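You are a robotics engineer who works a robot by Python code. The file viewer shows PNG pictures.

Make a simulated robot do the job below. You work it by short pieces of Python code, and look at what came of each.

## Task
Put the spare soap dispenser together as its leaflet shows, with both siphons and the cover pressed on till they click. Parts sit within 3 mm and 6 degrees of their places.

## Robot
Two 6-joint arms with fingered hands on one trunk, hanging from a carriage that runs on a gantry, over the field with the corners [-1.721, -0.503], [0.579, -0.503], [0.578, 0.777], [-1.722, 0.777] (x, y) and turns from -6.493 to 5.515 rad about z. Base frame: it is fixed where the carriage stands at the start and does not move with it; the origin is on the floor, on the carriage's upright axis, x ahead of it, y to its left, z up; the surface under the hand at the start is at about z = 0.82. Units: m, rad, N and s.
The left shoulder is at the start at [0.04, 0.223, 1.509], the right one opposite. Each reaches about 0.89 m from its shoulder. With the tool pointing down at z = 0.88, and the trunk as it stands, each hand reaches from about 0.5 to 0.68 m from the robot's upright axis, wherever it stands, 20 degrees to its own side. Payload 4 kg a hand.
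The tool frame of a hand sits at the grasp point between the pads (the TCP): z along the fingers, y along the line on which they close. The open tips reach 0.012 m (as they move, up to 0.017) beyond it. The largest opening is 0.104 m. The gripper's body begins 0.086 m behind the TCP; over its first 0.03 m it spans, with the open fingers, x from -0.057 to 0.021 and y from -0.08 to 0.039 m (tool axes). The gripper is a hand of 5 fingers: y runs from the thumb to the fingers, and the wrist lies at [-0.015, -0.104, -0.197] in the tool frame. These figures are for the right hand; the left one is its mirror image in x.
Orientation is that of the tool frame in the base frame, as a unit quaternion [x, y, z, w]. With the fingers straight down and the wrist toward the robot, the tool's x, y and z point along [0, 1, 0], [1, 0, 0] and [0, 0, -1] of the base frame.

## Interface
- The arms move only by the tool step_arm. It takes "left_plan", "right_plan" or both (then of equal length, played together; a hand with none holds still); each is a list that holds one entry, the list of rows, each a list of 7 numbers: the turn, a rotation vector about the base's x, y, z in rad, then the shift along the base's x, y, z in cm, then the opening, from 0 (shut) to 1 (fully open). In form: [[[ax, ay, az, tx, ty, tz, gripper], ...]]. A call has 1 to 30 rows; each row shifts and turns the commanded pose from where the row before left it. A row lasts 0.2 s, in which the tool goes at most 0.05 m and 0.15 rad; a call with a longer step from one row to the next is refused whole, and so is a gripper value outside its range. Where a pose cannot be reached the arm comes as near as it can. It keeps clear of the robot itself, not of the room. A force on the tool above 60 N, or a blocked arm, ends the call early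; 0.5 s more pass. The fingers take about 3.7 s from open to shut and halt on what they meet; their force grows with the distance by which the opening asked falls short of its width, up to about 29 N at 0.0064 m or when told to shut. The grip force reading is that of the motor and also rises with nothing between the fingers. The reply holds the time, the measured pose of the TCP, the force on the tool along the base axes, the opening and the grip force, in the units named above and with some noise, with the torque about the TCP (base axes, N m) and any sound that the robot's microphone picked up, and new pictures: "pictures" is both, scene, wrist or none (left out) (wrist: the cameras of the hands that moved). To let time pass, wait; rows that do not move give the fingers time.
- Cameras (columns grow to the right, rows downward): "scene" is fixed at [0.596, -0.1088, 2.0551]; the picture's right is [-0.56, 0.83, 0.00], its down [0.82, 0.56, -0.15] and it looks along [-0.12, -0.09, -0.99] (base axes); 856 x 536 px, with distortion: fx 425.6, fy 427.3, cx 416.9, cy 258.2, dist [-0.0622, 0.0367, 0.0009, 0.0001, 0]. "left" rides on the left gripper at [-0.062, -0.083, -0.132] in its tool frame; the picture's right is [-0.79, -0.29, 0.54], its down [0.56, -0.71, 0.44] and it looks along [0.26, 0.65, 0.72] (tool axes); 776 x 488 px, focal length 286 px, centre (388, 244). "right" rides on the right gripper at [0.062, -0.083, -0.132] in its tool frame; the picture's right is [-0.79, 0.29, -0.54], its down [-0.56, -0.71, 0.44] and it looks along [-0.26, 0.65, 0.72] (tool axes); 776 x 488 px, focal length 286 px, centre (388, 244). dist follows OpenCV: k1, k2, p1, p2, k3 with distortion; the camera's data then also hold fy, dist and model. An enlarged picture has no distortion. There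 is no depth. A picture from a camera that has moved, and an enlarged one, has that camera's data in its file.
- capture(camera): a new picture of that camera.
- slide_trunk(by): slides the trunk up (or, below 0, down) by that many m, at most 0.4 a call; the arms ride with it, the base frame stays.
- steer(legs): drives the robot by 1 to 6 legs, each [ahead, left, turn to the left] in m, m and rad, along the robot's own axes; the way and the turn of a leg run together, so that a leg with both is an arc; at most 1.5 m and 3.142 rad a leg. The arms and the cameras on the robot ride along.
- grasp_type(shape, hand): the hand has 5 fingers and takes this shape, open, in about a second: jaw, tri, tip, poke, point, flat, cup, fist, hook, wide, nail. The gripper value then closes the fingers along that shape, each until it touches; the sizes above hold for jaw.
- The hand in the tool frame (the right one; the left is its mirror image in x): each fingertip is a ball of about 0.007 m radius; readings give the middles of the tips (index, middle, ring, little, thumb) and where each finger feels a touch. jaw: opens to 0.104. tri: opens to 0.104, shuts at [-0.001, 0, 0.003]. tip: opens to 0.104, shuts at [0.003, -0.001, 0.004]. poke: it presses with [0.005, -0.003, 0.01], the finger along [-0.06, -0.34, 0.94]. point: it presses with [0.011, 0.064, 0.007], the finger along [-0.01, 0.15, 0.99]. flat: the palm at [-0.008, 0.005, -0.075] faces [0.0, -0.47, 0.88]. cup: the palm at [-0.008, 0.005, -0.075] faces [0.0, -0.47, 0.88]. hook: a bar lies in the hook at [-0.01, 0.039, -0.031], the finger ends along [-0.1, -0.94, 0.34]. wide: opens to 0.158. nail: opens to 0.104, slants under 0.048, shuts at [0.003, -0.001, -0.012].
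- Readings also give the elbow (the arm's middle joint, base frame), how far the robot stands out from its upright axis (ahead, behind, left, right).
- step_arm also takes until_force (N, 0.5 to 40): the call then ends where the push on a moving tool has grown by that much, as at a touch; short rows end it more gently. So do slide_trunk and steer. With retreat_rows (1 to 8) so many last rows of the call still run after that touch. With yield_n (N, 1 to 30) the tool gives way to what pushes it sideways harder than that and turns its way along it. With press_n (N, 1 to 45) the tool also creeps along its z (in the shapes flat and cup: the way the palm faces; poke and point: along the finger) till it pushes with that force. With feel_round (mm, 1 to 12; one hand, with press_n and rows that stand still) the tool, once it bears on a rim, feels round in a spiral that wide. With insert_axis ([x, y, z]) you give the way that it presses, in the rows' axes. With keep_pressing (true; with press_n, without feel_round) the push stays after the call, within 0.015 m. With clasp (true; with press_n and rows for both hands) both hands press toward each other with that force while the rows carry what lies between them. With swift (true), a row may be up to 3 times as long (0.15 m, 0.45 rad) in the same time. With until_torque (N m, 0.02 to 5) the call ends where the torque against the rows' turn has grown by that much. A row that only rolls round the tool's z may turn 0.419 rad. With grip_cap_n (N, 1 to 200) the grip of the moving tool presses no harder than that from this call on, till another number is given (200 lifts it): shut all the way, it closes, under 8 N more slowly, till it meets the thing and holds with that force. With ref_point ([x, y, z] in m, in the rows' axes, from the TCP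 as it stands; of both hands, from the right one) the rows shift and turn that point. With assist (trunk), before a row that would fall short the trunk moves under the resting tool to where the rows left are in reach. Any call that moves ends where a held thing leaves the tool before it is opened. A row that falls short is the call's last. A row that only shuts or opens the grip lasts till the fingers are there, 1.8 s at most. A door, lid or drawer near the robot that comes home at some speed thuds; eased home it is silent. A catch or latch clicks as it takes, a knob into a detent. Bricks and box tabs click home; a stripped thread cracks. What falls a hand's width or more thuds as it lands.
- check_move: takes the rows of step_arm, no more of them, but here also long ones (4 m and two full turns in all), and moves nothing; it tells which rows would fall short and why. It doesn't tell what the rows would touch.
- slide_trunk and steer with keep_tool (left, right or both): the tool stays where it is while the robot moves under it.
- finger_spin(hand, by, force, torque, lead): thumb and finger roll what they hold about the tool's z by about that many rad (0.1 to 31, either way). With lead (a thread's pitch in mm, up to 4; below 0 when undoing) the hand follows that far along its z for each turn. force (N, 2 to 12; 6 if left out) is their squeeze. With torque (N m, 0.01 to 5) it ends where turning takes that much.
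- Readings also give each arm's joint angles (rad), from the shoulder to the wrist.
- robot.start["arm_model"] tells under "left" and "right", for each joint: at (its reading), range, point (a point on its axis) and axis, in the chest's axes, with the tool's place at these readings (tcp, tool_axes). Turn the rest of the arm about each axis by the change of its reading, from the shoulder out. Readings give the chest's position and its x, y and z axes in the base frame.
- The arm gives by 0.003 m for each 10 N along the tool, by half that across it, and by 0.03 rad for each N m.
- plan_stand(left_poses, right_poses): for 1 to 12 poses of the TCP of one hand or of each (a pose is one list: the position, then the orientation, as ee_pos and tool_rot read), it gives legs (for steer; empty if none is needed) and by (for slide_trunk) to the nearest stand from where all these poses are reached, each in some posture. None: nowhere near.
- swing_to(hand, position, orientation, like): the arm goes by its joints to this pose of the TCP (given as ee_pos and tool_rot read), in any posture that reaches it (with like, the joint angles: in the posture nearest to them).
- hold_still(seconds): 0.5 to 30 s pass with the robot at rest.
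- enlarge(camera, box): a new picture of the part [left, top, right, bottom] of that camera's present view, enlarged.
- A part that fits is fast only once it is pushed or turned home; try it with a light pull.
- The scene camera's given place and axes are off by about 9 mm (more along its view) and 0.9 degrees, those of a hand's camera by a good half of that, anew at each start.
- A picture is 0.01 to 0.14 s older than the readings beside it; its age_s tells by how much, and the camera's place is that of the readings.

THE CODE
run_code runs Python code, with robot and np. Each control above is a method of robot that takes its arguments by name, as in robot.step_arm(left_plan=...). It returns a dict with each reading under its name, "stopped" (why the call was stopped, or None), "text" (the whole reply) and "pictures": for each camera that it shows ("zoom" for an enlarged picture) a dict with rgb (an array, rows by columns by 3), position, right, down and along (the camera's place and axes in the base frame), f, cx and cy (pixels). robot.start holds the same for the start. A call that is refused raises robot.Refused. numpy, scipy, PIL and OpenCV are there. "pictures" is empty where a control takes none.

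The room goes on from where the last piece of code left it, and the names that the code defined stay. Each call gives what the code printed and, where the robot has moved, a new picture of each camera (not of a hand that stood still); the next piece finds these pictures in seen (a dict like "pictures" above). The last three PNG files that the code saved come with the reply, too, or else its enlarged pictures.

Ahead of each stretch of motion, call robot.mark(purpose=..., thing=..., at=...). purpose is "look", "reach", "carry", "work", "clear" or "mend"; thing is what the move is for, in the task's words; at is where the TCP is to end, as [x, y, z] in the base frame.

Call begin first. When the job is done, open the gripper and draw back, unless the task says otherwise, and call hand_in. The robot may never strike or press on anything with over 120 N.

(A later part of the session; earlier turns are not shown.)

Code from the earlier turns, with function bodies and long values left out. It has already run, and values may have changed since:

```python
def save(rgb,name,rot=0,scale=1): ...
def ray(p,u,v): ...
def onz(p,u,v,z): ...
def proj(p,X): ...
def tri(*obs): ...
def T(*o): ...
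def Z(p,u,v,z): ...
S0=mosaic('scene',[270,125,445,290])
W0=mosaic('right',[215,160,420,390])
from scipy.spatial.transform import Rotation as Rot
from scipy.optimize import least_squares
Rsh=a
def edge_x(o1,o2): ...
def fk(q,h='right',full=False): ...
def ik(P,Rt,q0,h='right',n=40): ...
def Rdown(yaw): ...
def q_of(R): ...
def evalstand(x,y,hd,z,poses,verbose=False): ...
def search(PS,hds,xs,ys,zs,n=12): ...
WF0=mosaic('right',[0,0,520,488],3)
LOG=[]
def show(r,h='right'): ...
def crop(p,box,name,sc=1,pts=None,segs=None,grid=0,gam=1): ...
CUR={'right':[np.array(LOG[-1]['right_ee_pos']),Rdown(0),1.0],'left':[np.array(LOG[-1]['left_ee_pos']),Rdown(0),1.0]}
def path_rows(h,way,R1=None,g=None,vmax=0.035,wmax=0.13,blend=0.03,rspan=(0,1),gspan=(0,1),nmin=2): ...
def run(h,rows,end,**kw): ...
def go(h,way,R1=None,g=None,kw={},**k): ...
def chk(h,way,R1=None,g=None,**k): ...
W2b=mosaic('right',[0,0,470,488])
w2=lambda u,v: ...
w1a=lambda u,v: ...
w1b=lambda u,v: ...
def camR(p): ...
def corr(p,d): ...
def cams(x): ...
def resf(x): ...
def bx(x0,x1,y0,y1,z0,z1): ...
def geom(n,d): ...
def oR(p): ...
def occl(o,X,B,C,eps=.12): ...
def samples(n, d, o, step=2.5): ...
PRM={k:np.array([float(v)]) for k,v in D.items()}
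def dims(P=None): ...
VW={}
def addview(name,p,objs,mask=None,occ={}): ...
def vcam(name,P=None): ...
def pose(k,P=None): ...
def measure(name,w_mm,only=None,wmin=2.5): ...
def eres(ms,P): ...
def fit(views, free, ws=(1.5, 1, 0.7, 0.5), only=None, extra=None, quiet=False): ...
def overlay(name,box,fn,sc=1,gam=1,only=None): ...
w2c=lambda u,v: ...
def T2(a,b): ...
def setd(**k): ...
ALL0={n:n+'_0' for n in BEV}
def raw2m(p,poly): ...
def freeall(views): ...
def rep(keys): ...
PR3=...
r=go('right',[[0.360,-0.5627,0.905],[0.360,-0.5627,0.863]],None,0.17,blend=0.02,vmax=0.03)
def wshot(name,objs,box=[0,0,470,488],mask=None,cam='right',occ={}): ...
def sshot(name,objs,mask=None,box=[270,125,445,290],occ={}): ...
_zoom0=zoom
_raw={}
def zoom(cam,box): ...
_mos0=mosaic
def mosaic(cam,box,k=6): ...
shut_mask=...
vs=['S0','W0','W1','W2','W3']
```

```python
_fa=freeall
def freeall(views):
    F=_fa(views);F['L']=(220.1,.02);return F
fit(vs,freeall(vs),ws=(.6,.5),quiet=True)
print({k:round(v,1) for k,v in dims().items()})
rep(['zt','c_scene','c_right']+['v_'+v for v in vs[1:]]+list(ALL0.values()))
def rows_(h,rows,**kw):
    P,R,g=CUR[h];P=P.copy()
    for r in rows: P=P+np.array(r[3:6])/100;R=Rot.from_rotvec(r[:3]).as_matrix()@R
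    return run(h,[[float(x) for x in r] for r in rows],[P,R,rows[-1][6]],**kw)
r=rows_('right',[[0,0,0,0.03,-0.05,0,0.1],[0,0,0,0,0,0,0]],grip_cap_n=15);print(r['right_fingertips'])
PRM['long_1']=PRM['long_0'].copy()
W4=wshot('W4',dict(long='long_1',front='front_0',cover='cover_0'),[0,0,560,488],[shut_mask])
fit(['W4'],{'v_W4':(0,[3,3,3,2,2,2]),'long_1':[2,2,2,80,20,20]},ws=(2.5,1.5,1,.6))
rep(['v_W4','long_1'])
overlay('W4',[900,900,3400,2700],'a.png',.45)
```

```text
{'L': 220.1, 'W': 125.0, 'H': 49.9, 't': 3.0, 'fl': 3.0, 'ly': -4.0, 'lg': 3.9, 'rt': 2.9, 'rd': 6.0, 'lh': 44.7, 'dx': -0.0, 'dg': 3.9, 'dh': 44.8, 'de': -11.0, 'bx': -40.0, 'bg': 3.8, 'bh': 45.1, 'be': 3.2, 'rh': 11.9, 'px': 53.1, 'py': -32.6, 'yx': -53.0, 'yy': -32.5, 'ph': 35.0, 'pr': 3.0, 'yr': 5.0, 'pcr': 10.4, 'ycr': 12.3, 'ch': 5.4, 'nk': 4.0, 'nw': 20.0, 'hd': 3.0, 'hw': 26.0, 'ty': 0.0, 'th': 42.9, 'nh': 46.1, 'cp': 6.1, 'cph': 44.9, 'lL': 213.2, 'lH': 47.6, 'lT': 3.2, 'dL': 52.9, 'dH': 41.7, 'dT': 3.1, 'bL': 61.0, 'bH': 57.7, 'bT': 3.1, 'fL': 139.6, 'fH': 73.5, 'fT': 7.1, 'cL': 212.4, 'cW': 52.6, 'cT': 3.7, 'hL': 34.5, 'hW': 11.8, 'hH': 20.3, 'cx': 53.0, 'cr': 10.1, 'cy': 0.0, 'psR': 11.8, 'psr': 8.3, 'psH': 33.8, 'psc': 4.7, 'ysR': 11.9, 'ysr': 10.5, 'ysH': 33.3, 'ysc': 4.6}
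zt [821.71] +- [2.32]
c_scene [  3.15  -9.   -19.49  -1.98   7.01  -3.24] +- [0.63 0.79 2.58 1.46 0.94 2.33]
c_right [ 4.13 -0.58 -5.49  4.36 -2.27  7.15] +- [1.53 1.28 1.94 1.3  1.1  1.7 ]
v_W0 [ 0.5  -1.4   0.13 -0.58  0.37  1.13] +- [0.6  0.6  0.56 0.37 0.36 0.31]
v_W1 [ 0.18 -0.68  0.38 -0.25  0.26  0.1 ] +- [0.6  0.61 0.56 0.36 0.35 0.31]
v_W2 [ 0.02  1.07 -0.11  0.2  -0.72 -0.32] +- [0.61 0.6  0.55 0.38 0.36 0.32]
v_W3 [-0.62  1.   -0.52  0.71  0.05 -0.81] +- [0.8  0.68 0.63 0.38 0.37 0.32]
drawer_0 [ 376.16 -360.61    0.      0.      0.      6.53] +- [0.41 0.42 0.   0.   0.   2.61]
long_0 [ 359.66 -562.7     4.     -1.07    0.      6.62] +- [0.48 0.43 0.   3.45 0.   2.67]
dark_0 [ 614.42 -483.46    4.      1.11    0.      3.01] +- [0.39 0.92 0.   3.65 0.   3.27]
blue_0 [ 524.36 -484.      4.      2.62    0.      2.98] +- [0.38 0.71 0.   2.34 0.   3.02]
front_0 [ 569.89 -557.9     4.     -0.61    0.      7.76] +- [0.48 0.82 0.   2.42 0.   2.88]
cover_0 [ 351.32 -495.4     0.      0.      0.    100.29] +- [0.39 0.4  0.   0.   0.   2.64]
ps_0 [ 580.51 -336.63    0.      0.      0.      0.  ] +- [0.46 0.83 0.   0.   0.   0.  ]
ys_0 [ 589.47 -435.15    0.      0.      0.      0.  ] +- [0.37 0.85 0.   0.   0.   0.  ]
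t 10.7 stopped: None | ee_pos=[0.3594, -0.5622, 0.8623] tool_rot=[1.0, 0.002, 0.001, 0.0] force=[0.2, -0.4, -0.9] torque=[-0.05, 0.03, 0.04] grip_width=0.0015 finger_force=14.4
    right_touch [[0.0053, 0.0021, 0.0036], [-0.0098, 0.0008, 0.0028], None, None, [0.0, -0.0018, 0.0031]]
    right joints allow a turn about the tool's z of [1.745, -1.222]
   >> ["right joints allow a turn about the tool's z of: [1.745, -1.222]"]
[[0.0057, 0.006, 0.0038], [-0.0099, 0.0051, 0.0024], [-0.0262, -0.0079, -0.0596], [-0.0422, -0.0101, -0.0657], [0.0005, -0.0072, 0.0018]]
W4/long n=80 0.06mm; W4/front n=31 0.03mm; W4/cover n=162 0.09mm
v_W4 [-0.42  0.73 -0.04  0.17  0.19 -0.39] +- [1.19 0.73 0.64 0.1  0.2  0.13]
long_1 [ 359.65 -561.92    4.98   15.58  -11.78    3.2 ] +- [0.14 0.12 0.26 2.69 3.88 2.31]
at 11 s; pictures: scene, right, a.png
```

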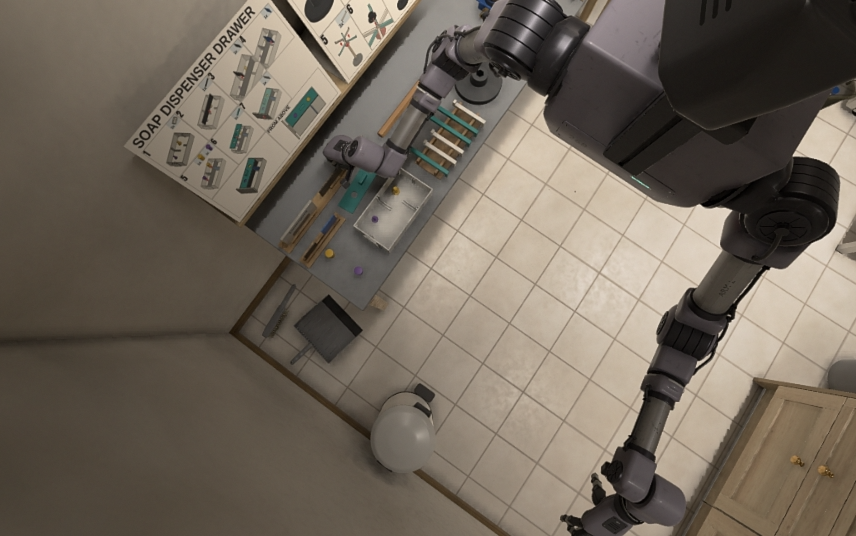

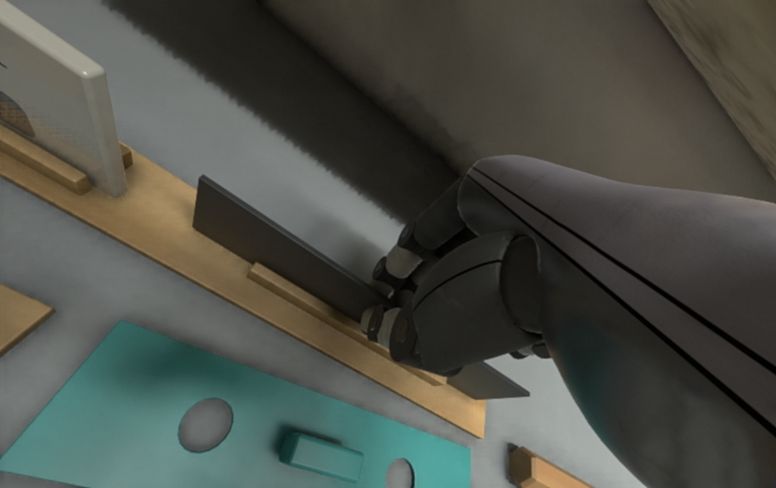

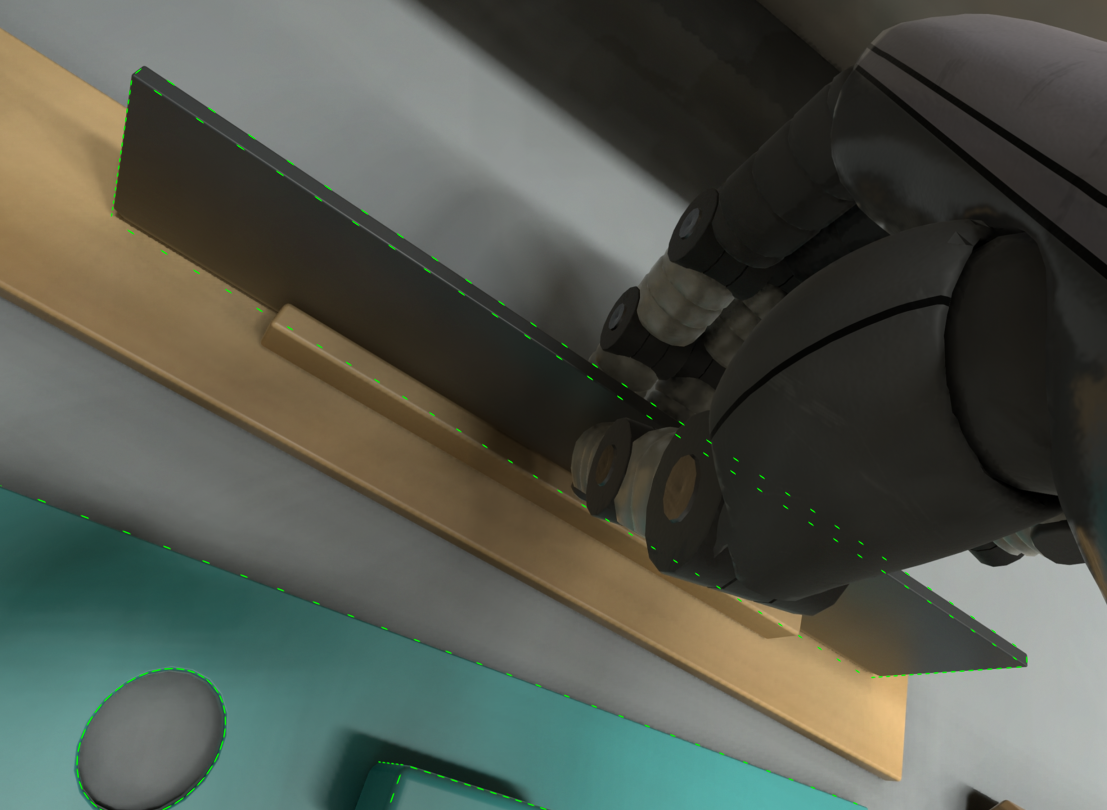

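```python
robot.mark(purpose='carry',thing='long dividing wall',at=[0.376,-0.365,0.861])
P=CUR['right'][0]
r=go('right',[P+[0,0,.05],[.37,-.44,.932],[.3765,-.3655,.93],[.3765,-.3655,.914]],blend=.025,vmax=.028);print(r['right_fingertips'])
def carry_pose(k_old,v_old,k_new,v_new):
    a,b=vcam(v_old),vcam(v_new);Ra,Rb=camR(a),camR(b);R,t=pose(k_old);Q=Rb@Ra.T
    setpose(k_new,Q@R,Q@(t-a['position']*1000)+b['position']*1000)
def setpose(k,R,t):
    yaw=np.arctan2(R[1,0]-R[0,1],R[0,0]+R[1,1]);rv=Rot.from_matrix(Rot.from_euler('z',-yaw).as_matrix()@R).as_rotvec()
    PRM[k]=np.r_[t-[0,0,PRM['zt'][0]],rv[0]*1000,rv[1]*1000,yaw*1000]
hold_mask=[(776,150),(480,150),(412,203),(385,243),(368,275),(372,303),(358,315),(362,338),(392,364),(430,378),(452,376),(510,356),(545,362),(620,488),(776,488)]
W5=wshot('W5',dict(long='long_2',drawer='drawer_0',cover='cover_0'),[0,60,560,488],[hold_mask])
S5=sshot('S5',dict(long='long_2',drawer='drawer_0'))
carry_pose('long_1','W4','long_2','W5');rep(['long_2'])
overlay('W5',[0,500,3400,2600],'a.png',.42);overlay('S5',[490,230,1020,800],'b.png',2)
```

```text
t 13.1 stopped: stopped in row 11 (right hand): the held thing left the tool; the commanded pose is now the measured one | ee_pos=[0.3776, -0.3667, 0.9228] tool_rot=[1.0, 0.002, 0.0, 0.001] force=[0.5, -0.1, -0.2] torque=[-0.05, 0.02, 0.0] grip_width=0.0007 finger_force=15.5
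    right joints allow a turn about the tool's z of [0.873, -3.84]
    stopped in row 11 (right hand) the held thing left the tool; the commanded pose is now the measured one
   >> ["right joints allow a turn about the tool's z of: [0.873, -3.84]", 'stopped in row 11 (right hand): the held thing left the tool; the commanded pose is now the measured one']
[[0.0057, 0.006, 0.0038], [-0.0099, 0.0007, 0.0008], [-0.027, -0.0039, -0.0657], [-0.0433, -0.007, -0.0702], [0.0002, -0.0028, 0.0007]]
long_2 [ 375.2  -365.73   65.46   12.43   -9.94    0.89] +- [0.]
at 13 s; pictures: scene, right, a.png, b.png
```

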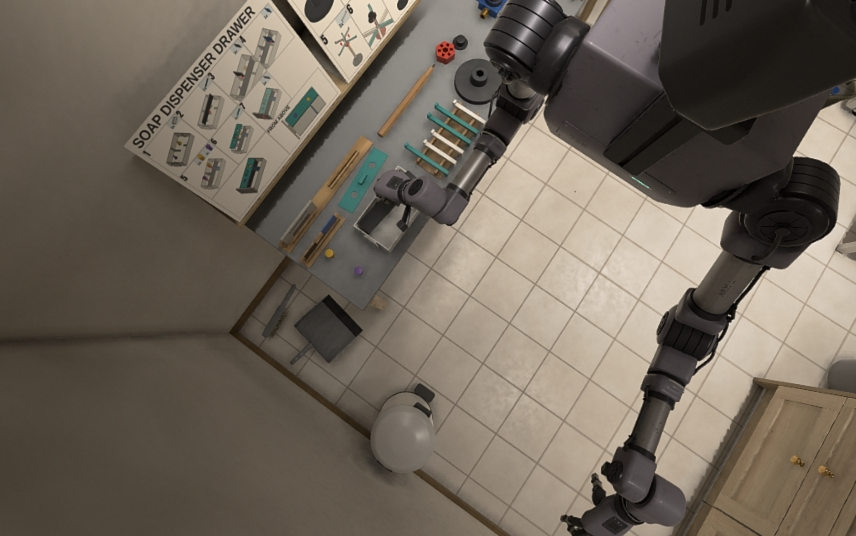

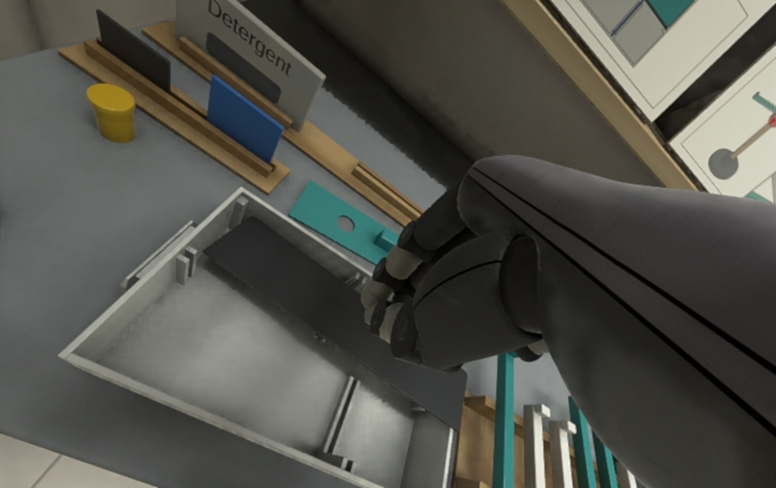

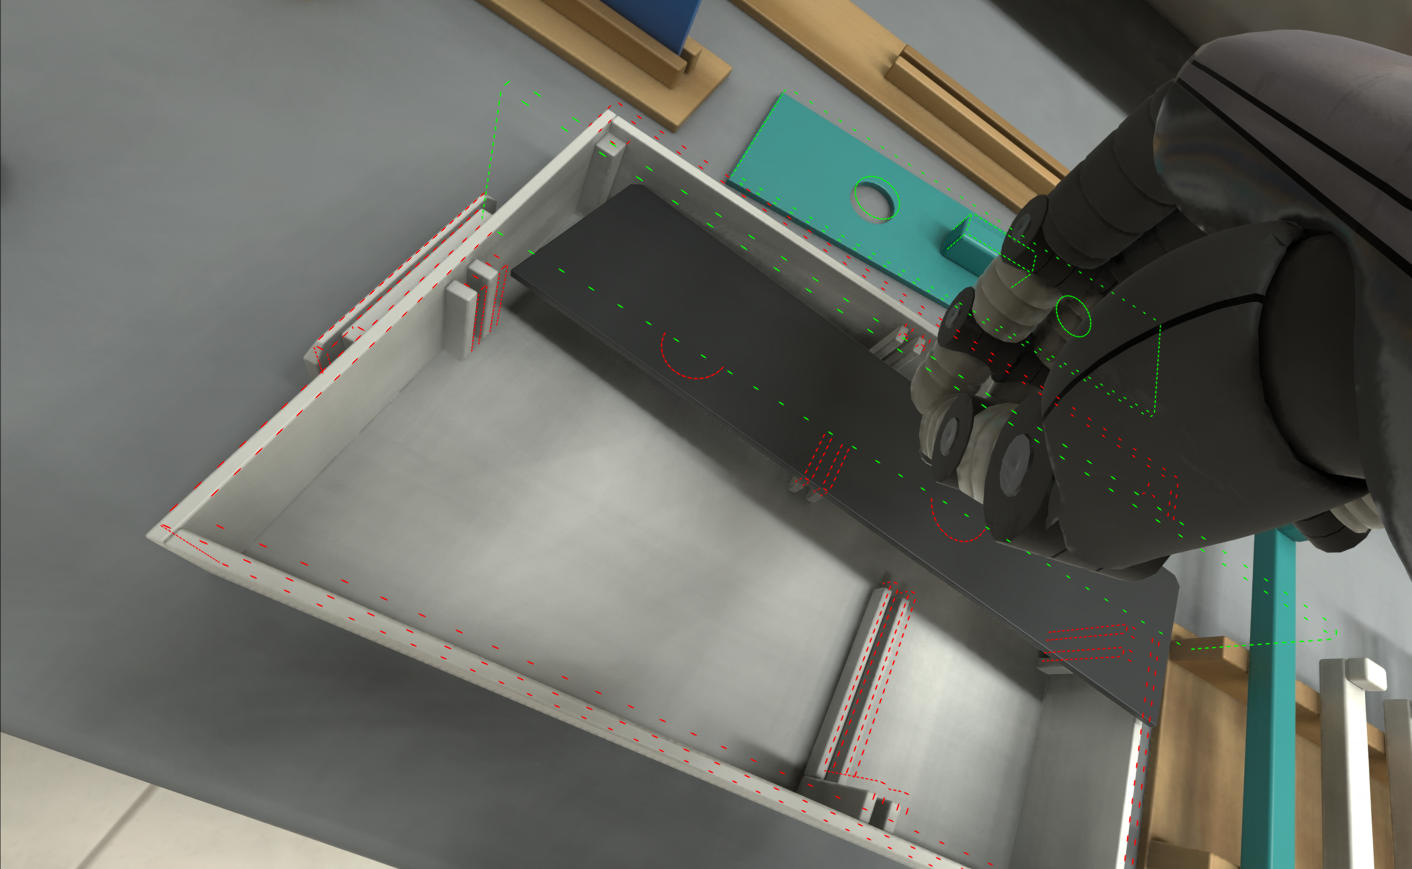

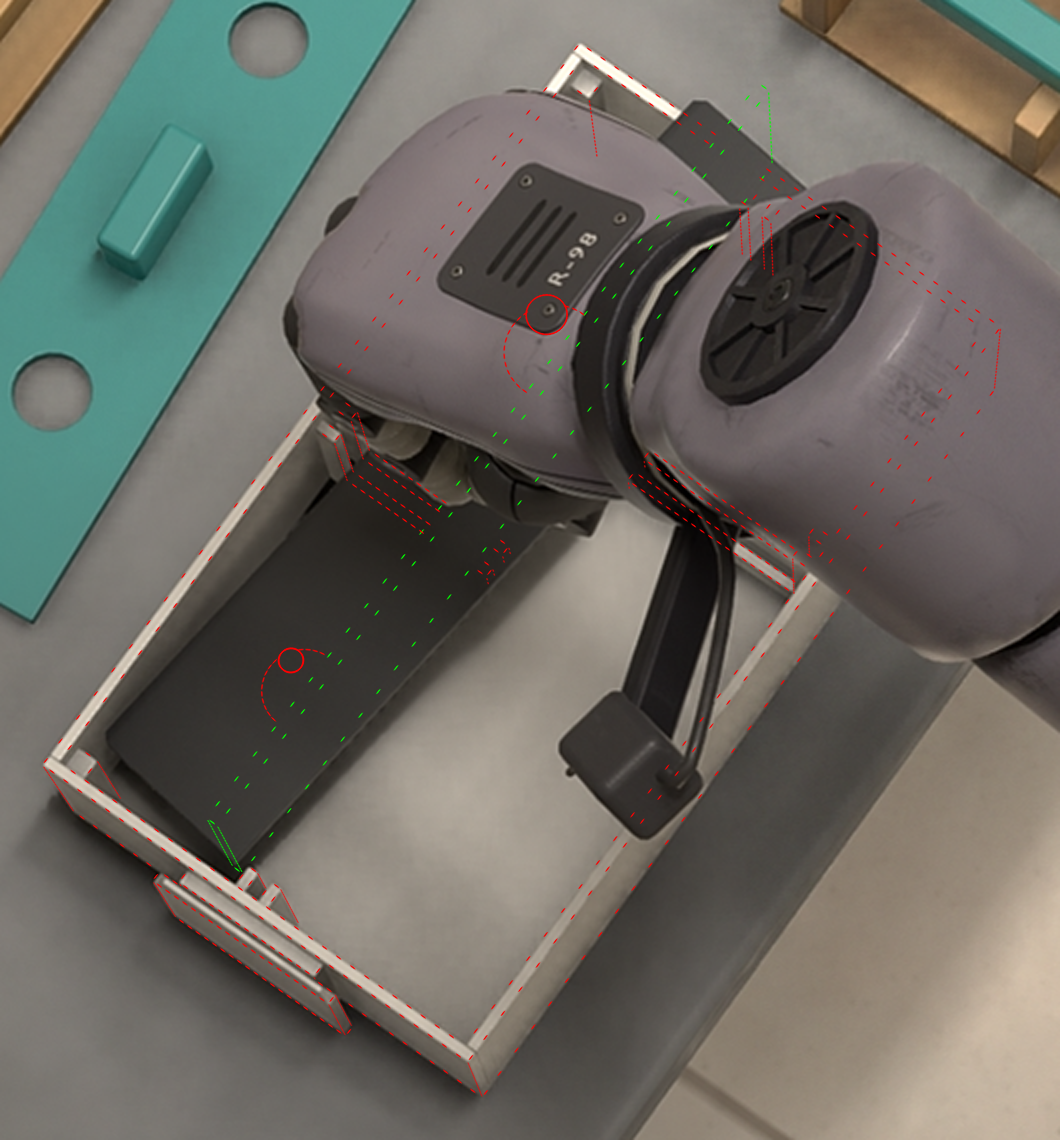

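```python
r=robot.hold_still(seconds=0.5);show(r);print(r['right_fingertips'])
W5=wshot('W5',dict(drawer='drawer_0',cover='cover_0',blue='blue_0',dark='dark_0',ys='ys_0',front='front_0'),[0,0,560,488],[hold_mask])
print(W5['position'])
hm5=[[(490+u/2,230+v/2) for u,v in [(510,80),(420,110),(320,210),(280,330),(320,410),(440,510),(590,545),(640,510),(625,690),(555,740),(640,845),(710,790),(740,550),(820,600),(1060,740),(1060,200),(920,155),(830,190),(760,205),(650,125)]]]
S5=sshot('S5',dict(drawer='drawer_0'),hm5)
fit(['W5'],{'v_W5':(0,[5,5,5,5,5,5])},ws=(4,2.5,1.5,1,.6));rep(['v_W5'])
rows,_=path_rows('right',[[.36,-.563,.863]]);
crop(W5,[1000,1100,3000,2750],'a.png',.65,gam=.7)
```

```text
t 13.6 stopped: None | ee_pos=[0.3773, -0.3681, 0.9221] tool_rot=[1.0, 0.001, 0.002, 0.0] force=[0.2, 0.5, -0.2] torque=[0.0, -0.04, 0.0] grip_width=0.0016 finger_force=2.8
    left_mean force [0.02, -0.59, -0.07]
    right_mean force [-0.19, 0.35, 0.38]
[[0.0057, 0.006, 0.0038], [-0.0095, 0.003, 0.0018], [-0.0273, -0.003, -0.0674], [-0.0431, -0.0055, -0.0721], [-0.0005, -0.0048, 0.001]]
[ 0.4378 -0.2848  1.0554]
W5/drawer n=487 0.07mm; W5/cover n=120 0.10mm; W5/blue n=102 0.08mm; W5/dark n=72 0.03mm; W5/ys n=102 0.05mm; W5/front n=73 0.20mm
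v_W5 [-0.43 -0.23 -0.85  0.47  1.    0.08] +- [0.23 0.26 0.12 0.06 0.07 0.03]
at 14 s; pictures: scene, a.png
```

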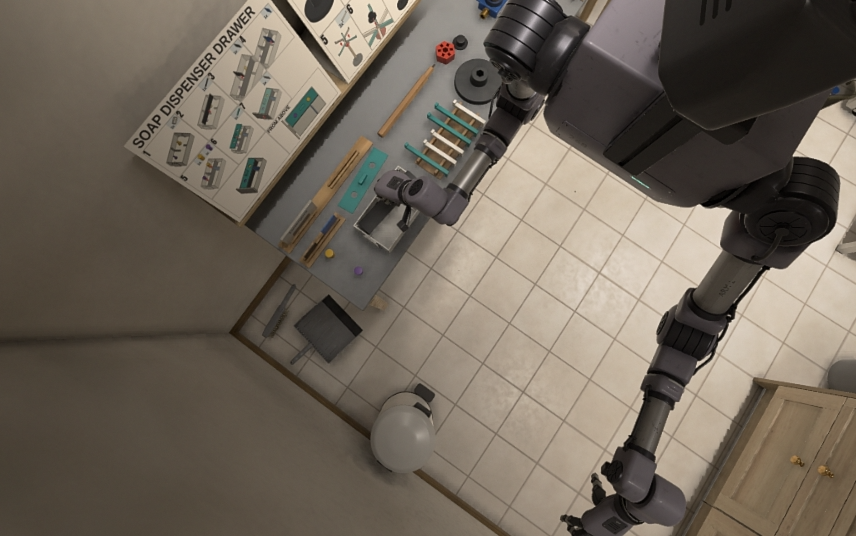

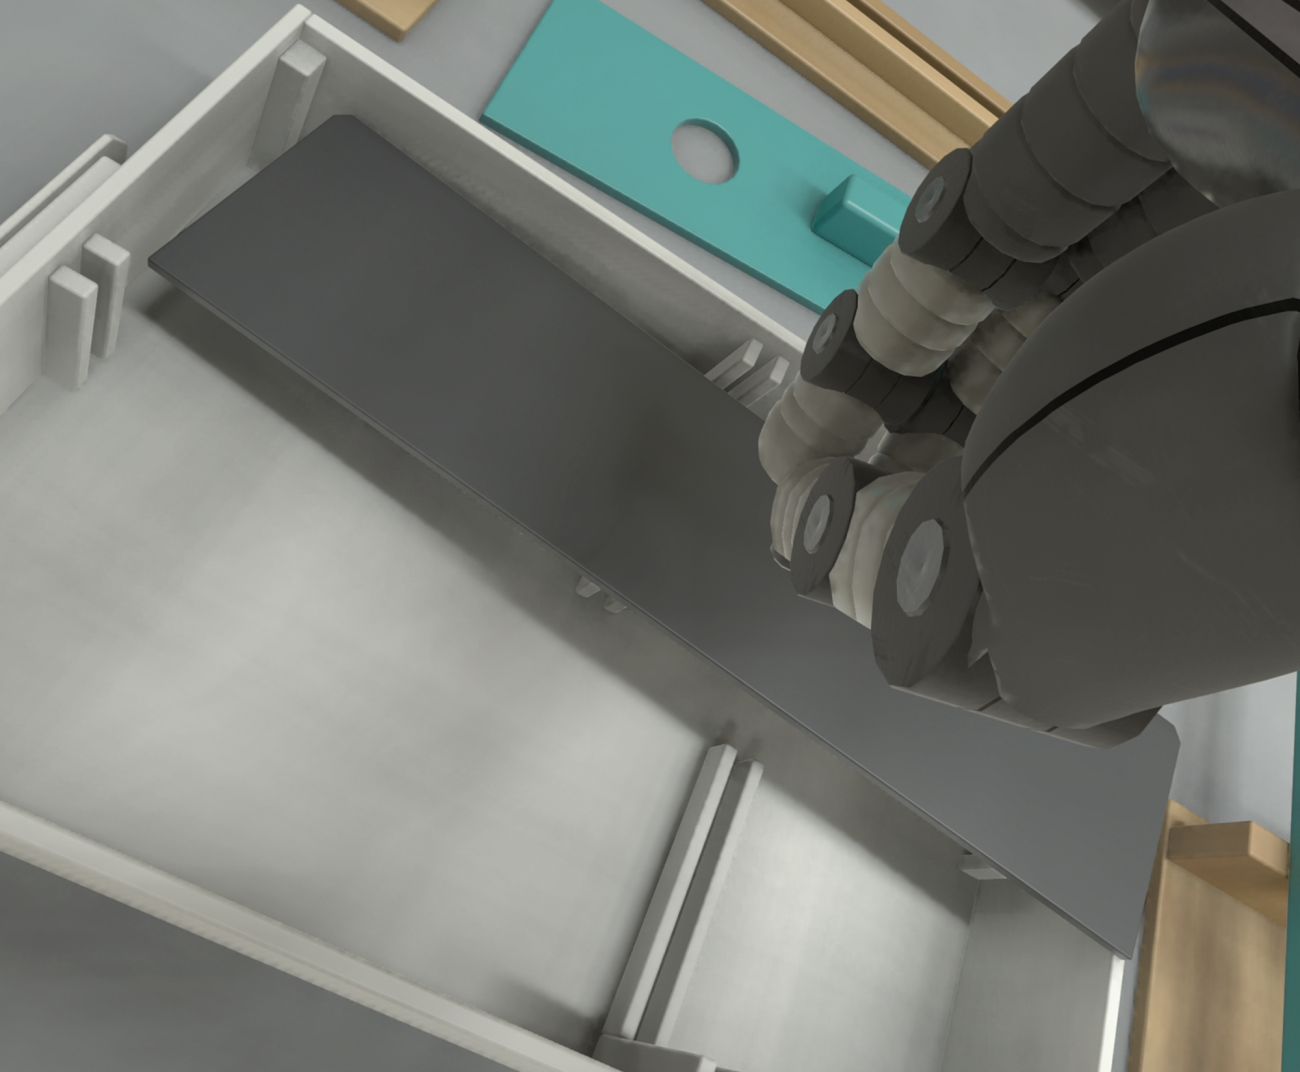

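```python
c5=lambda u,v:(1000+u/.65,1100+v/.65);s5=lambda u,v:(490+u/2,230+v/2)
def pnp(k,obs,x0):
    def f(x):
        R=oR(x);t=x[:3]+[0,0,PRM['zt'][0]]
        return np.concatenate([proj(vcam(v),(R@np.array(X)+t)/1000)-uv for v,X,uv in obs])
    s_=least_squares(f,np.array(x0,float));PRM[k]=s_.x;print(k,s_.x,np.abs(s_.fun).max())
pnp('long_2',[('W5',[106.6,-1.5,47.3],c5(148,262)),('S5',[106.6,-1.5,47.3],s5(235,865)),('W5',[-106.6,-1.5,47.3],c5(1130,955)),('W5',[106.6,-1.5,0],c5(343,109)),('S5',[106.6,-1.5,0],s5(103,741)),('S5',[-106.6,-1.5,0],s5(700,95)),('W5',[-106.6,-1.5,0],c5(1183,730))],[370,-400,45,-1570,0,100])
VW['W5']['objs']['long']='long_2';VW['S5']['objs']['long']='long_2'
fit(['W5','S5'],{'long_2':[3,3,3,50,50,50],'lH':1,'lL':1,'v_W5':(0,[5,5,5,5,5,5])},ws=(1.5,1,.6));rep(['long_2','lH','lL'])
R,t=pose('long_2');print(R)
Rd,td=pose('drawer_0')
for X in [[106.6,0,47],[106.6,0,0],[0,0,47],[0,0,0],[-106.6,0,47],[-106.6,0,0]]: print(X,R@X+t,Rd.T@(R@X+t-td))
crop(W5,[2100,1600,2500,2100],'a.png',2,gam=.7)
```

```text
long_2 [  366.354   -407.1562    40.2104 -1551.561    153.9157   -32.0713] 8.222507804291581
W5/drawer n=478 0.07mm; W5/cover n=120 0.10mm; W5/blue n=102 0.08mm; W5/dark n=72 0.03mm; W5/ys n=102 0.05mm; W5/front n=73 0.21mm; W5/long n=104 0.05mm; S5/drawer n=394 0.10mm; S5/long n=77 0.10mm
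long_2 [  366.42  -405.47    42.27 -1565.22   137.93   -40.02] +- [0.08 0.13 0.22 6.04 2.82 1.43]
lH [45.85] +- [0.14]
lL [213.1] +- [0.16]
[[ 0.988  -0.0871  0.1276]
 [-0.1271  0.0107  0.9918]
 [-0.0878 -0.9961 -0.0005]]
[106.6, 0, 47] [ 477.7384 -372.4063  854.6006] [101.5009 -12.4573  32.8869]
[106.6, 0, 0] [ 471.7426 -419.0223  854.6238] [ 95.2008 -59.0332  32.9101]
[0, 0, 47] [ 372.4182 -358.8551  863.9582] [-3.7287  1.7811 42.2445]
[0, 0, 0] [ 366.4223 -405.4711  863.9814] [-10.0287 -44.7947  42.2677]
[-106.6, 0, 47] [ 267.0979 -345.3039  873.3158] [-108.9583   16.0195   51.6022]
[-106.6, 0, 0] [ 261.102  -391.9199  873.339 ] [-115.2583  -30.5563   51.6254]
at 14 s; pictures: a.png
```

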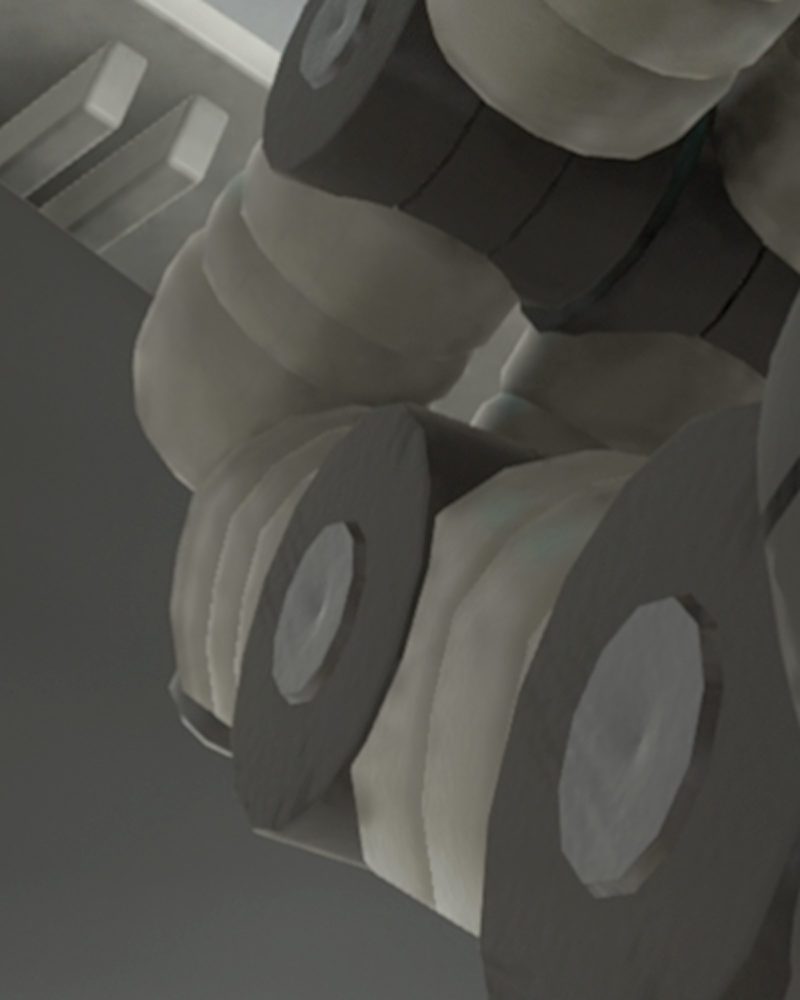

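```python
def toolpose(name):
    p=VW[name]['p'];C=vcam(name);Rc=camR(C)@Rot.from_rotvec(-PRM['c_'+p['cam']][:3]/1000).as_matrix()
    pos=C['position']-Rc@PRM['c_'+p['cam']][3:]/1000;Rm,tm=MOUNT[p['cam']];Rt=Rc@Rm.T
    return Rt,pos-Rt@tm
def getmount(cam):
    Rs=[];ts=[]
    for v in VW.values():
        p=v['p']
        if p['cam']!=cam: continue
        Rt=Rot.from_quat(p['rd'][cam+'_tool_rot']).as_matrix();Rs.append(Rt.T@camR(p));ts.append(Rt.T@(p['position']-p['rd'][cam+'_ee_pos']))
    return Rot.from_matrix(Rs).mean().as_matrix(),np.mean(ts,0)
MOUNT={'right':getmount('right')};print(MOUNT)
a=crop(S0,[740,120,900,310],None,4,gam=.7);b=crop(W0,[980,190,1230,570],None,2,gam=.7)
save(np.hstack([a,b]),'a.png')
print(WF0['cx'],WF0['cy'])
a=crop(WF0,[1100,450,1560,900],None,1.4,gam=.7);b=crop(W2b,[2000,900,2820,1800],None,.7,gam=.7)
save(np.hstack([a,b]),'b.png')
```

```text
{'right': (array([[-0.789 , -0.5578, -0.2576],
       [ 0.2884, -0.7064,  0.6463],
       [-0.5425,  0.4357,  0.7183]]), array([ 0.0617, -0.0824, -0.1318]))}
1164 732
at 14 s; pictures: a.png, b.png
```

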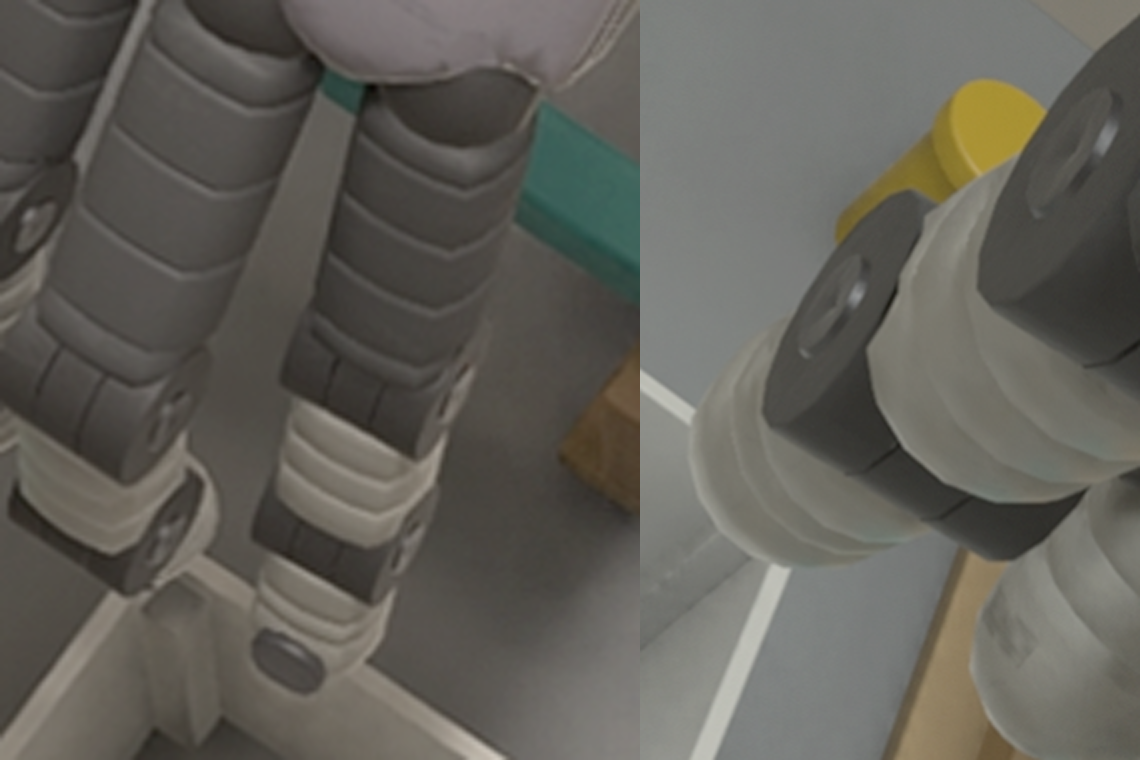

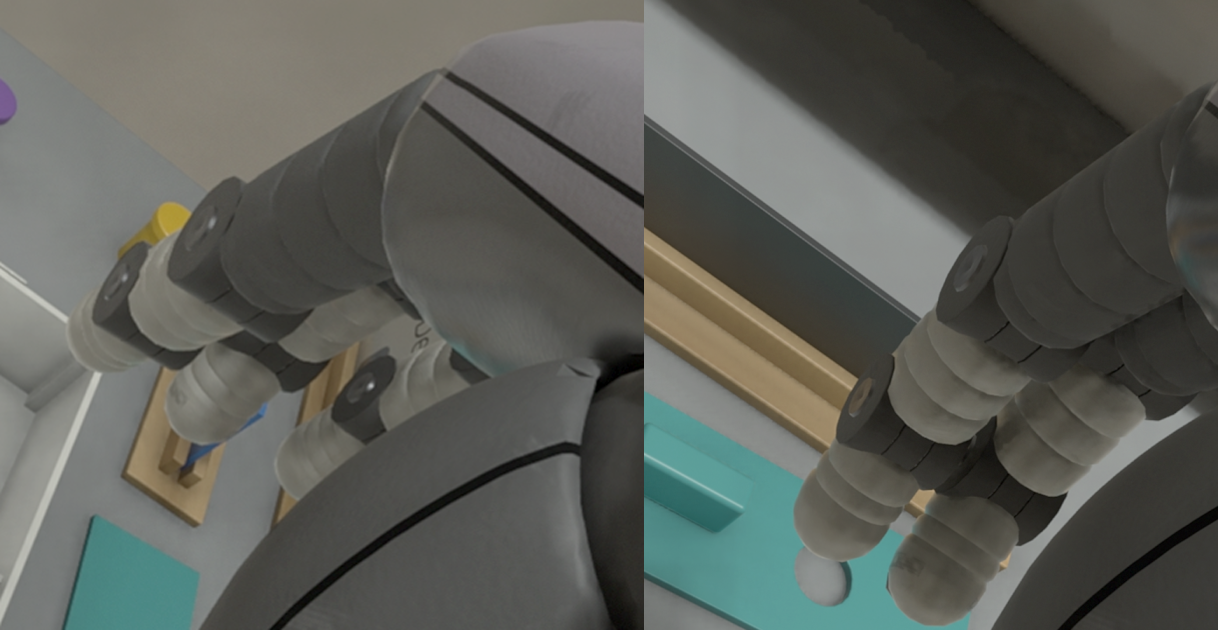

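```python
Rt,tt=toolpose('W0');Cs,Cw=vcam('S0'),vcam('W0')
for n,a,b in [('DIP',(408,550),(835,304)),('PIP',(456,393),(1075,153))]:
    X,e=tri((Cs,740+a[0]/4,120+a[1]/4),(Cw,980+(b[0]-640)/2,190+b[1]/2));print(n,Rt.T@(X-tt)*1000,e)
def rayt(v,uv,ax,vals,pv=None):
    Rt,tt=toolpose(pv or v);o,d=ray(vcam(v),*uv);o=Rt.T@(o-tt)*1000;d=Rt.T@d
    return np.array([o+d*(x-o[ax])/d[ax] for x in vals]).round(1).tolist()
print('index MCP',rayt('S0',(740+455/4,120+105/4),2,[-60,-70,-80],'W0'))
print('mid MCP',rayt('S0',(740+245/4,120+10/4),2,[-60,-70,-80],'W0'))
print('mid PIP',rayt('S0',(740+168/4,120+418/4),2,[-30,-40],'W0'))
print('mid DIP',rayt('S0',(740+167/4,120+540/4),2,[-5,-15],'W0'))
for v,dip,pip in [('W2',(2000+(862-644)/.7,900+397/.7),(2000+(970-644)/.7,900+267/.7)),('W3',(826/.36,551/.36),(880/.36,481/.36)),('W5',c5(825,333),c5(931,198))]:
    print(v,'DIP',rayt(v,dip,0,[15,17,19]),'PIP',rayt(v,pip,0,[16,18,20]))
print('thumb W5',rayt('W5',c5(818,519),0,[8,10,12]),rayt('W5',c5(921,567),0,[10,12,14]))
print('thumb W2',rayt('W2',w2(988,762),0,[8,10,12]),rayt('W2',w2(1109,750),0,[10,12,14]))
```

```text
DIP [ 19.4484  51.7334 -13.8683] [0.2, 0.2]
PIP [ 19.8314  42.823  -37.9365] [0.1, 0.1]
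index MCP [[8.1, 25.8, -60.0], [10.8, 29.2, -70.0], [13.5, 32.6, -80.0]]
mid MCP [[-14.4, 29.7, -60.0], [-11.4, 33.0, -70.0], [-8.5, 36.4, -80.0]]
mid PIP [[-4.2, 59.2, -30.0], [-1.4, 62.2, -40.0]]
mid DIP [[-3.4, 62.6, -5.0], [-0.7, 65.4, -15.0]]
W2 DIP [[15.0, 36.5, -5.2], [17.0, 31.3, -11.1], [19.0, 26.1, -16.9]] PIP [[16.0, 46.4, -28.3], [18.0, 40.6, -33.2], [20.0, 34.8, -38.1]]
W3 DIP [[15.0, 26.2, -7.9], [17.0, 21.5, -13.7], [19.0, 16.8, -19.4]] PIP [[16.0, 38.6, -28.2], [18.0, 33.1, -33.1], [20.0, 27.7, -38.0]]
W5 DIP [[15.0, 14.8, -10.3], [17.0, 10.6, -15.9], [19.0, 6.4, -21.5]] PIP [[16.0, 27.3, -31.2], [18.0, 22.4, -35.9], [20.0, 17.5, -40.7]]
thumb W5 [[8.0, -12.2, -14.3], [10.0, -14.7, -18.9], [12.0, -17.2, -23.6]] [[10.0, -27.7, -45.5], [12.0, -29.6, -49.0], [14.0, -31.6, -52.6]]
thumb W2 [[8.0, -34.0, -13.7], [10.0, -35.7, -18.3], [12.0, -37.3, -23.0]] [[10.0, -38.6, -46.5], [12.0, -40.1, -50.0], [14.0, -41.6, -53.5]]
at 14 s; pictures: none, as the robot has not moved
```

```python
def hand_caps(w,side=1):
    ti=np.array([6+5*(w/104)**1.3,7+.49*w,4]);mi=np.array([11,29,-70.])
    m=np.array([33,-73.]);tip=np.array([7+.5*w,4])
    def ch(x):
        a=x[0]-np.array([0,1,1.9])*x[1];return m+np.cumsum(np.array([45.5,26,17.3])[:,None]*np.c_[np.sin(a),np.cos(a)],0)
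    J=ch(least_squares(lambda x:ch(x)[2]-tip,[.3,.6]).x);M=[np.r_[-10,p] for p in [m,*J]]
    th=[np.array([0,-8-w/2,2.5]),np.array([0,-18-.55*w,-18.]),np.array([0,-31-.3*w,-49.]),np.array([0,-35,-90.])]
    caps=[('idx',ti,mi,7,9.5),('midP',M[0],M[1],10,9),('midM',M[1],M[2],9,8),('midD',M[2],M[3],8,7),
     ('ringP',np.array([-29,31,-76.]),np.array([-27,25,-34.]),10,9),('ringM',np.array([-27,25,-34.]),np.array([-26,-2,-36.]),9,8),
     ('litP',np.array([-49,28,-80.]),np.array([-45,20,-44.]),10,8),('litM',np.array([-45,20,-44.]),np.array([-42,-4,-46.]),8,7),
     ('thD',th[0],th[1],8,9.5),('thP',th[1],th[2],9.5,12),('thM',th[2],th[3],14,17)]
    return [(n,a*[side,1,1],b*[side,1,1],r0,r1) for n,a,b,r0,r1 in caps]
def sdist(X,n,R,t):
    B,C=geom(n,dims());Y=(X-t)@R;d=np.full(len(X),1e9)
    for b in B:
        q=np.maximum(b[:3]-Y,Y-b[3:]);d=np.minimum(d,np.linalg.norm(q.clip(0),axis=1)+q.max(1).clip(None,0))
    for c in C:
        q=np.c_[np.linalg.norm(Y[:,:2]-c[:2],axis=1)-c[4],np.maximum(c[2]-Y[:,2],Y[:,2]-c[3])];d=np.minimum(d,np.linalg.norm(q.clip(0),axis=1)+q.max(1).clip(None,0))
    return d
def clear(Pmm,Rt,w,n,R,t,side=1,k=3):
    out=[];s=np.linspace(0,1,25)
    for nm,a,b,r0,r1 in hand_caps(w,side):
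        X=(a+s[:,None]*(b-a))@Rt.T+Pmm;out.append((round(float((sdist(X,n,R,t)-(r0+s*(r1-r0))).min()),1),nm))
    return sorted(out)[:k]
Rp,tp=pose('long_2');Rd,td=pose('drawer_0')
U,Nn,Wv=Rp[:,0],-Rp[:,1],Rp[:,2]
pa=tp-98*U-1.5*Nn;pb=tp+60.8*U+17.5*Wv-1.5*Nn;axp=(pb-pa)/np.linalg.norm(pb-pa)
def Fpose(alpha,phi,wb,nb,w):
    # plate tilted by alpha; finger balls at (wb, nb) in the plate's section; hand pitched phi
    Q=Rot.from_rotvec(axp*np.radians(alpha)).as_matrix();R2=Q@Rp;t2=pa+Q@(tp-pa);u,n,wv_=R2[:,0],-R2[:,1],R2[:,2]
    a=np.radians(phi+alpha);z=-n*np.cos(a)-wv_*np.sin(a);x=-u;Rt=np.array([x,np.cross(z,x),z]).T
    return t2+wb*wv_+nb*n-Rt@[-1,7+.5*w,4],Rt,R2,t2
for kf in [(0,30,57,15,34),(0,30,56,0,34),(0,30,53,-7.5,34),(0,30,46,-10.5,34),(0,33,38,-10.5,34),(0,36,37,-8.5,30),(10,42,37,-8.5,20),(20,46,37,-8.5,14),(30,50,37,-8.5,10),(38,52,37,-8.5,8),(38,52,35,-8.5,3),(42,48,35,-8.5,3)]:
    Pm,Rt,R2,t2=Fpose(*kf);q,e,m,sv=ik(Pm/1000-[.123,0,1.479],Rt,[-.4,.2,0,1.8,0,-1,-1.4])
    print(kf,Pm.round(1),'drawer',clear(Pm,Rt,kf[4],'drawer',Rd,td),'plate',clear(Pm,Rt,kf[4],'long',R2,t2),q.round(2),round(e,4))
```

```text
(0, 30, 57, 15, 34) [ 373.  -367.8  894.4] drawer [(17.5, 'midM'), (17.9, 'midP'), (25.0, 'midD')] plate [(10.4, 'idx'), (10.4, 'midD'), (23.9, 'midM')] [-0.3   0.29  0.    1.88  0.41 -1.62 -1.35] 0.0
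(0, 30, 56, 0, 34) [ 371.5 -368.6  879.5] drawer [(6.9, 'midM'), (6.9, 'midP'), (24.5, 'thD')] plate [(2.9, 'idx'), (3.2, 'midD'), (16.2, 'thD')] [-0.29  0.27  0.    1.82  0.4  -1.58 -1.37] 0.0
(0, 30, 53, -7.5, 34) [ 370.5 -371.5  872. ] drawer [(7.0, 'midP'), (7.1, 'midM'), (17.5, 'thD')] plate [(1.9, 'idx'), (2.3, 'midD'), (8.7, 'thD')] [-0.29  0.28  0.    1.8   0.4  -1.56 -1.38] 0.0001
(0, 30, 46, -10.5, 34) [ 369.3 -378.4  869. ] drawer [(10.6, 'thD'), (13.1, 'midP'), (13.9, 'midM')] plate [(-2.3, 'idx'), (1.9, 'midD'), (5.7, 'thD')] [-0.29  0.29  0.    1.78  0.42 -1.54 -1.38] 0.0001
(0, 33, 38, -10.5, 34) [ 368.5 -385.5  870. ] drawer [(7.8, 'thD'), (12.3, 'midD'), (16.2, 'idx')] plate [(-8.1, 'idx'), (1.3, 'midD'), (4.9, 'midM')] [-0.29  0.28  0.    1.77  0.35 -1.55 -1.39] 0.0001
(0, 36, 37, -8.5, 30) [ 368.9 -384.   871.7] drawer [(11.8, 'thD'), (14.2, 'midD'), (17.7, 'idx')] plate [(-8.1, 'idx'), (-0.1, 'midD'), (3.5, 'midM')] [-0.28  0.23  0.    1.77  0.25 -1.57 -1.4 ] 0.0001
(10, 42, 37, -8.5, 20) [ 370.1 -377.8  874.5] drawer [(11.9, 'midP'), (18.4, 'midD'), (18.5, 'midM')] plate [(-5.3, 'idx'), (-0.1, 'midD'), (6.9, 'midM')] [-0.25  0.13  0.    1.73  0.06 -1.6  -1.43] 0.0
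(20, 46, 37, -8.5, 14) [ 371.  -374.8  877.7] drawer [(9.4, 'midP'), (17.8, 'midM'), (18.0, 'ringP')] plate [(-2.5, 'idx'), (-0.1, 'midD'), (9.0, 'thD')] [-0.23  0.08  0.    1.7  -0.07 -1.62 -1.45] 0.0
(30, 50, 37, -8.5, 10) [ 371.8 -373.5  881.2] drawer [(8.3, 'midP'), (15.3, 'ringP'), (18.3, 'midM')] plate [(-0.2, 'idx'), (-0.1, 'midD'), (6.8, 'thD')] [-0.21  0.03  0.    1.67 -0.18 -1.62 -1.46] 0.0
(38, 52, 37, -8.5, 8) [ 372.3 -373.7  884.1] drawer [(9.1, 'midP'), (15.3, 'ringP'), (18.9, 'litP')] plate [(-0.2, 'idx'), (-0.1, 'midD'), (4.9, 'thD')] [-0.2   0.01  0.    1.65 -0.23 -1.63 -1.48] 0.0
(38, 52, 35, -8.5, 3) [ 371.8 -373.7  880.9] drawer [(7.8, 'midP'), (12.5, 'ringP'), (15.9, 'litP')] plate [(-0.1, 'idx'), (-0.1, 'midD'), (-0.1, 'thD')] [-0.2   0.01  0.    1.64 -0.23 -1.62 -1.48] 0.0
(42, 48, 35, -8.5, 3) [ 371.9 -375.1  882.3] drawer [(13.1, 'midP'), (18.6, 'ringP'), (21.5, 'midM')] plate [(-0.1, 'idx'), (-0.1, 'midD'), (-0.1, 'thD')] [-0.21  0.06  0.    1.68 -0.12 -1.65 -1.48] 0.0
at 14 s; pictures: none, as the robot has not moved
```

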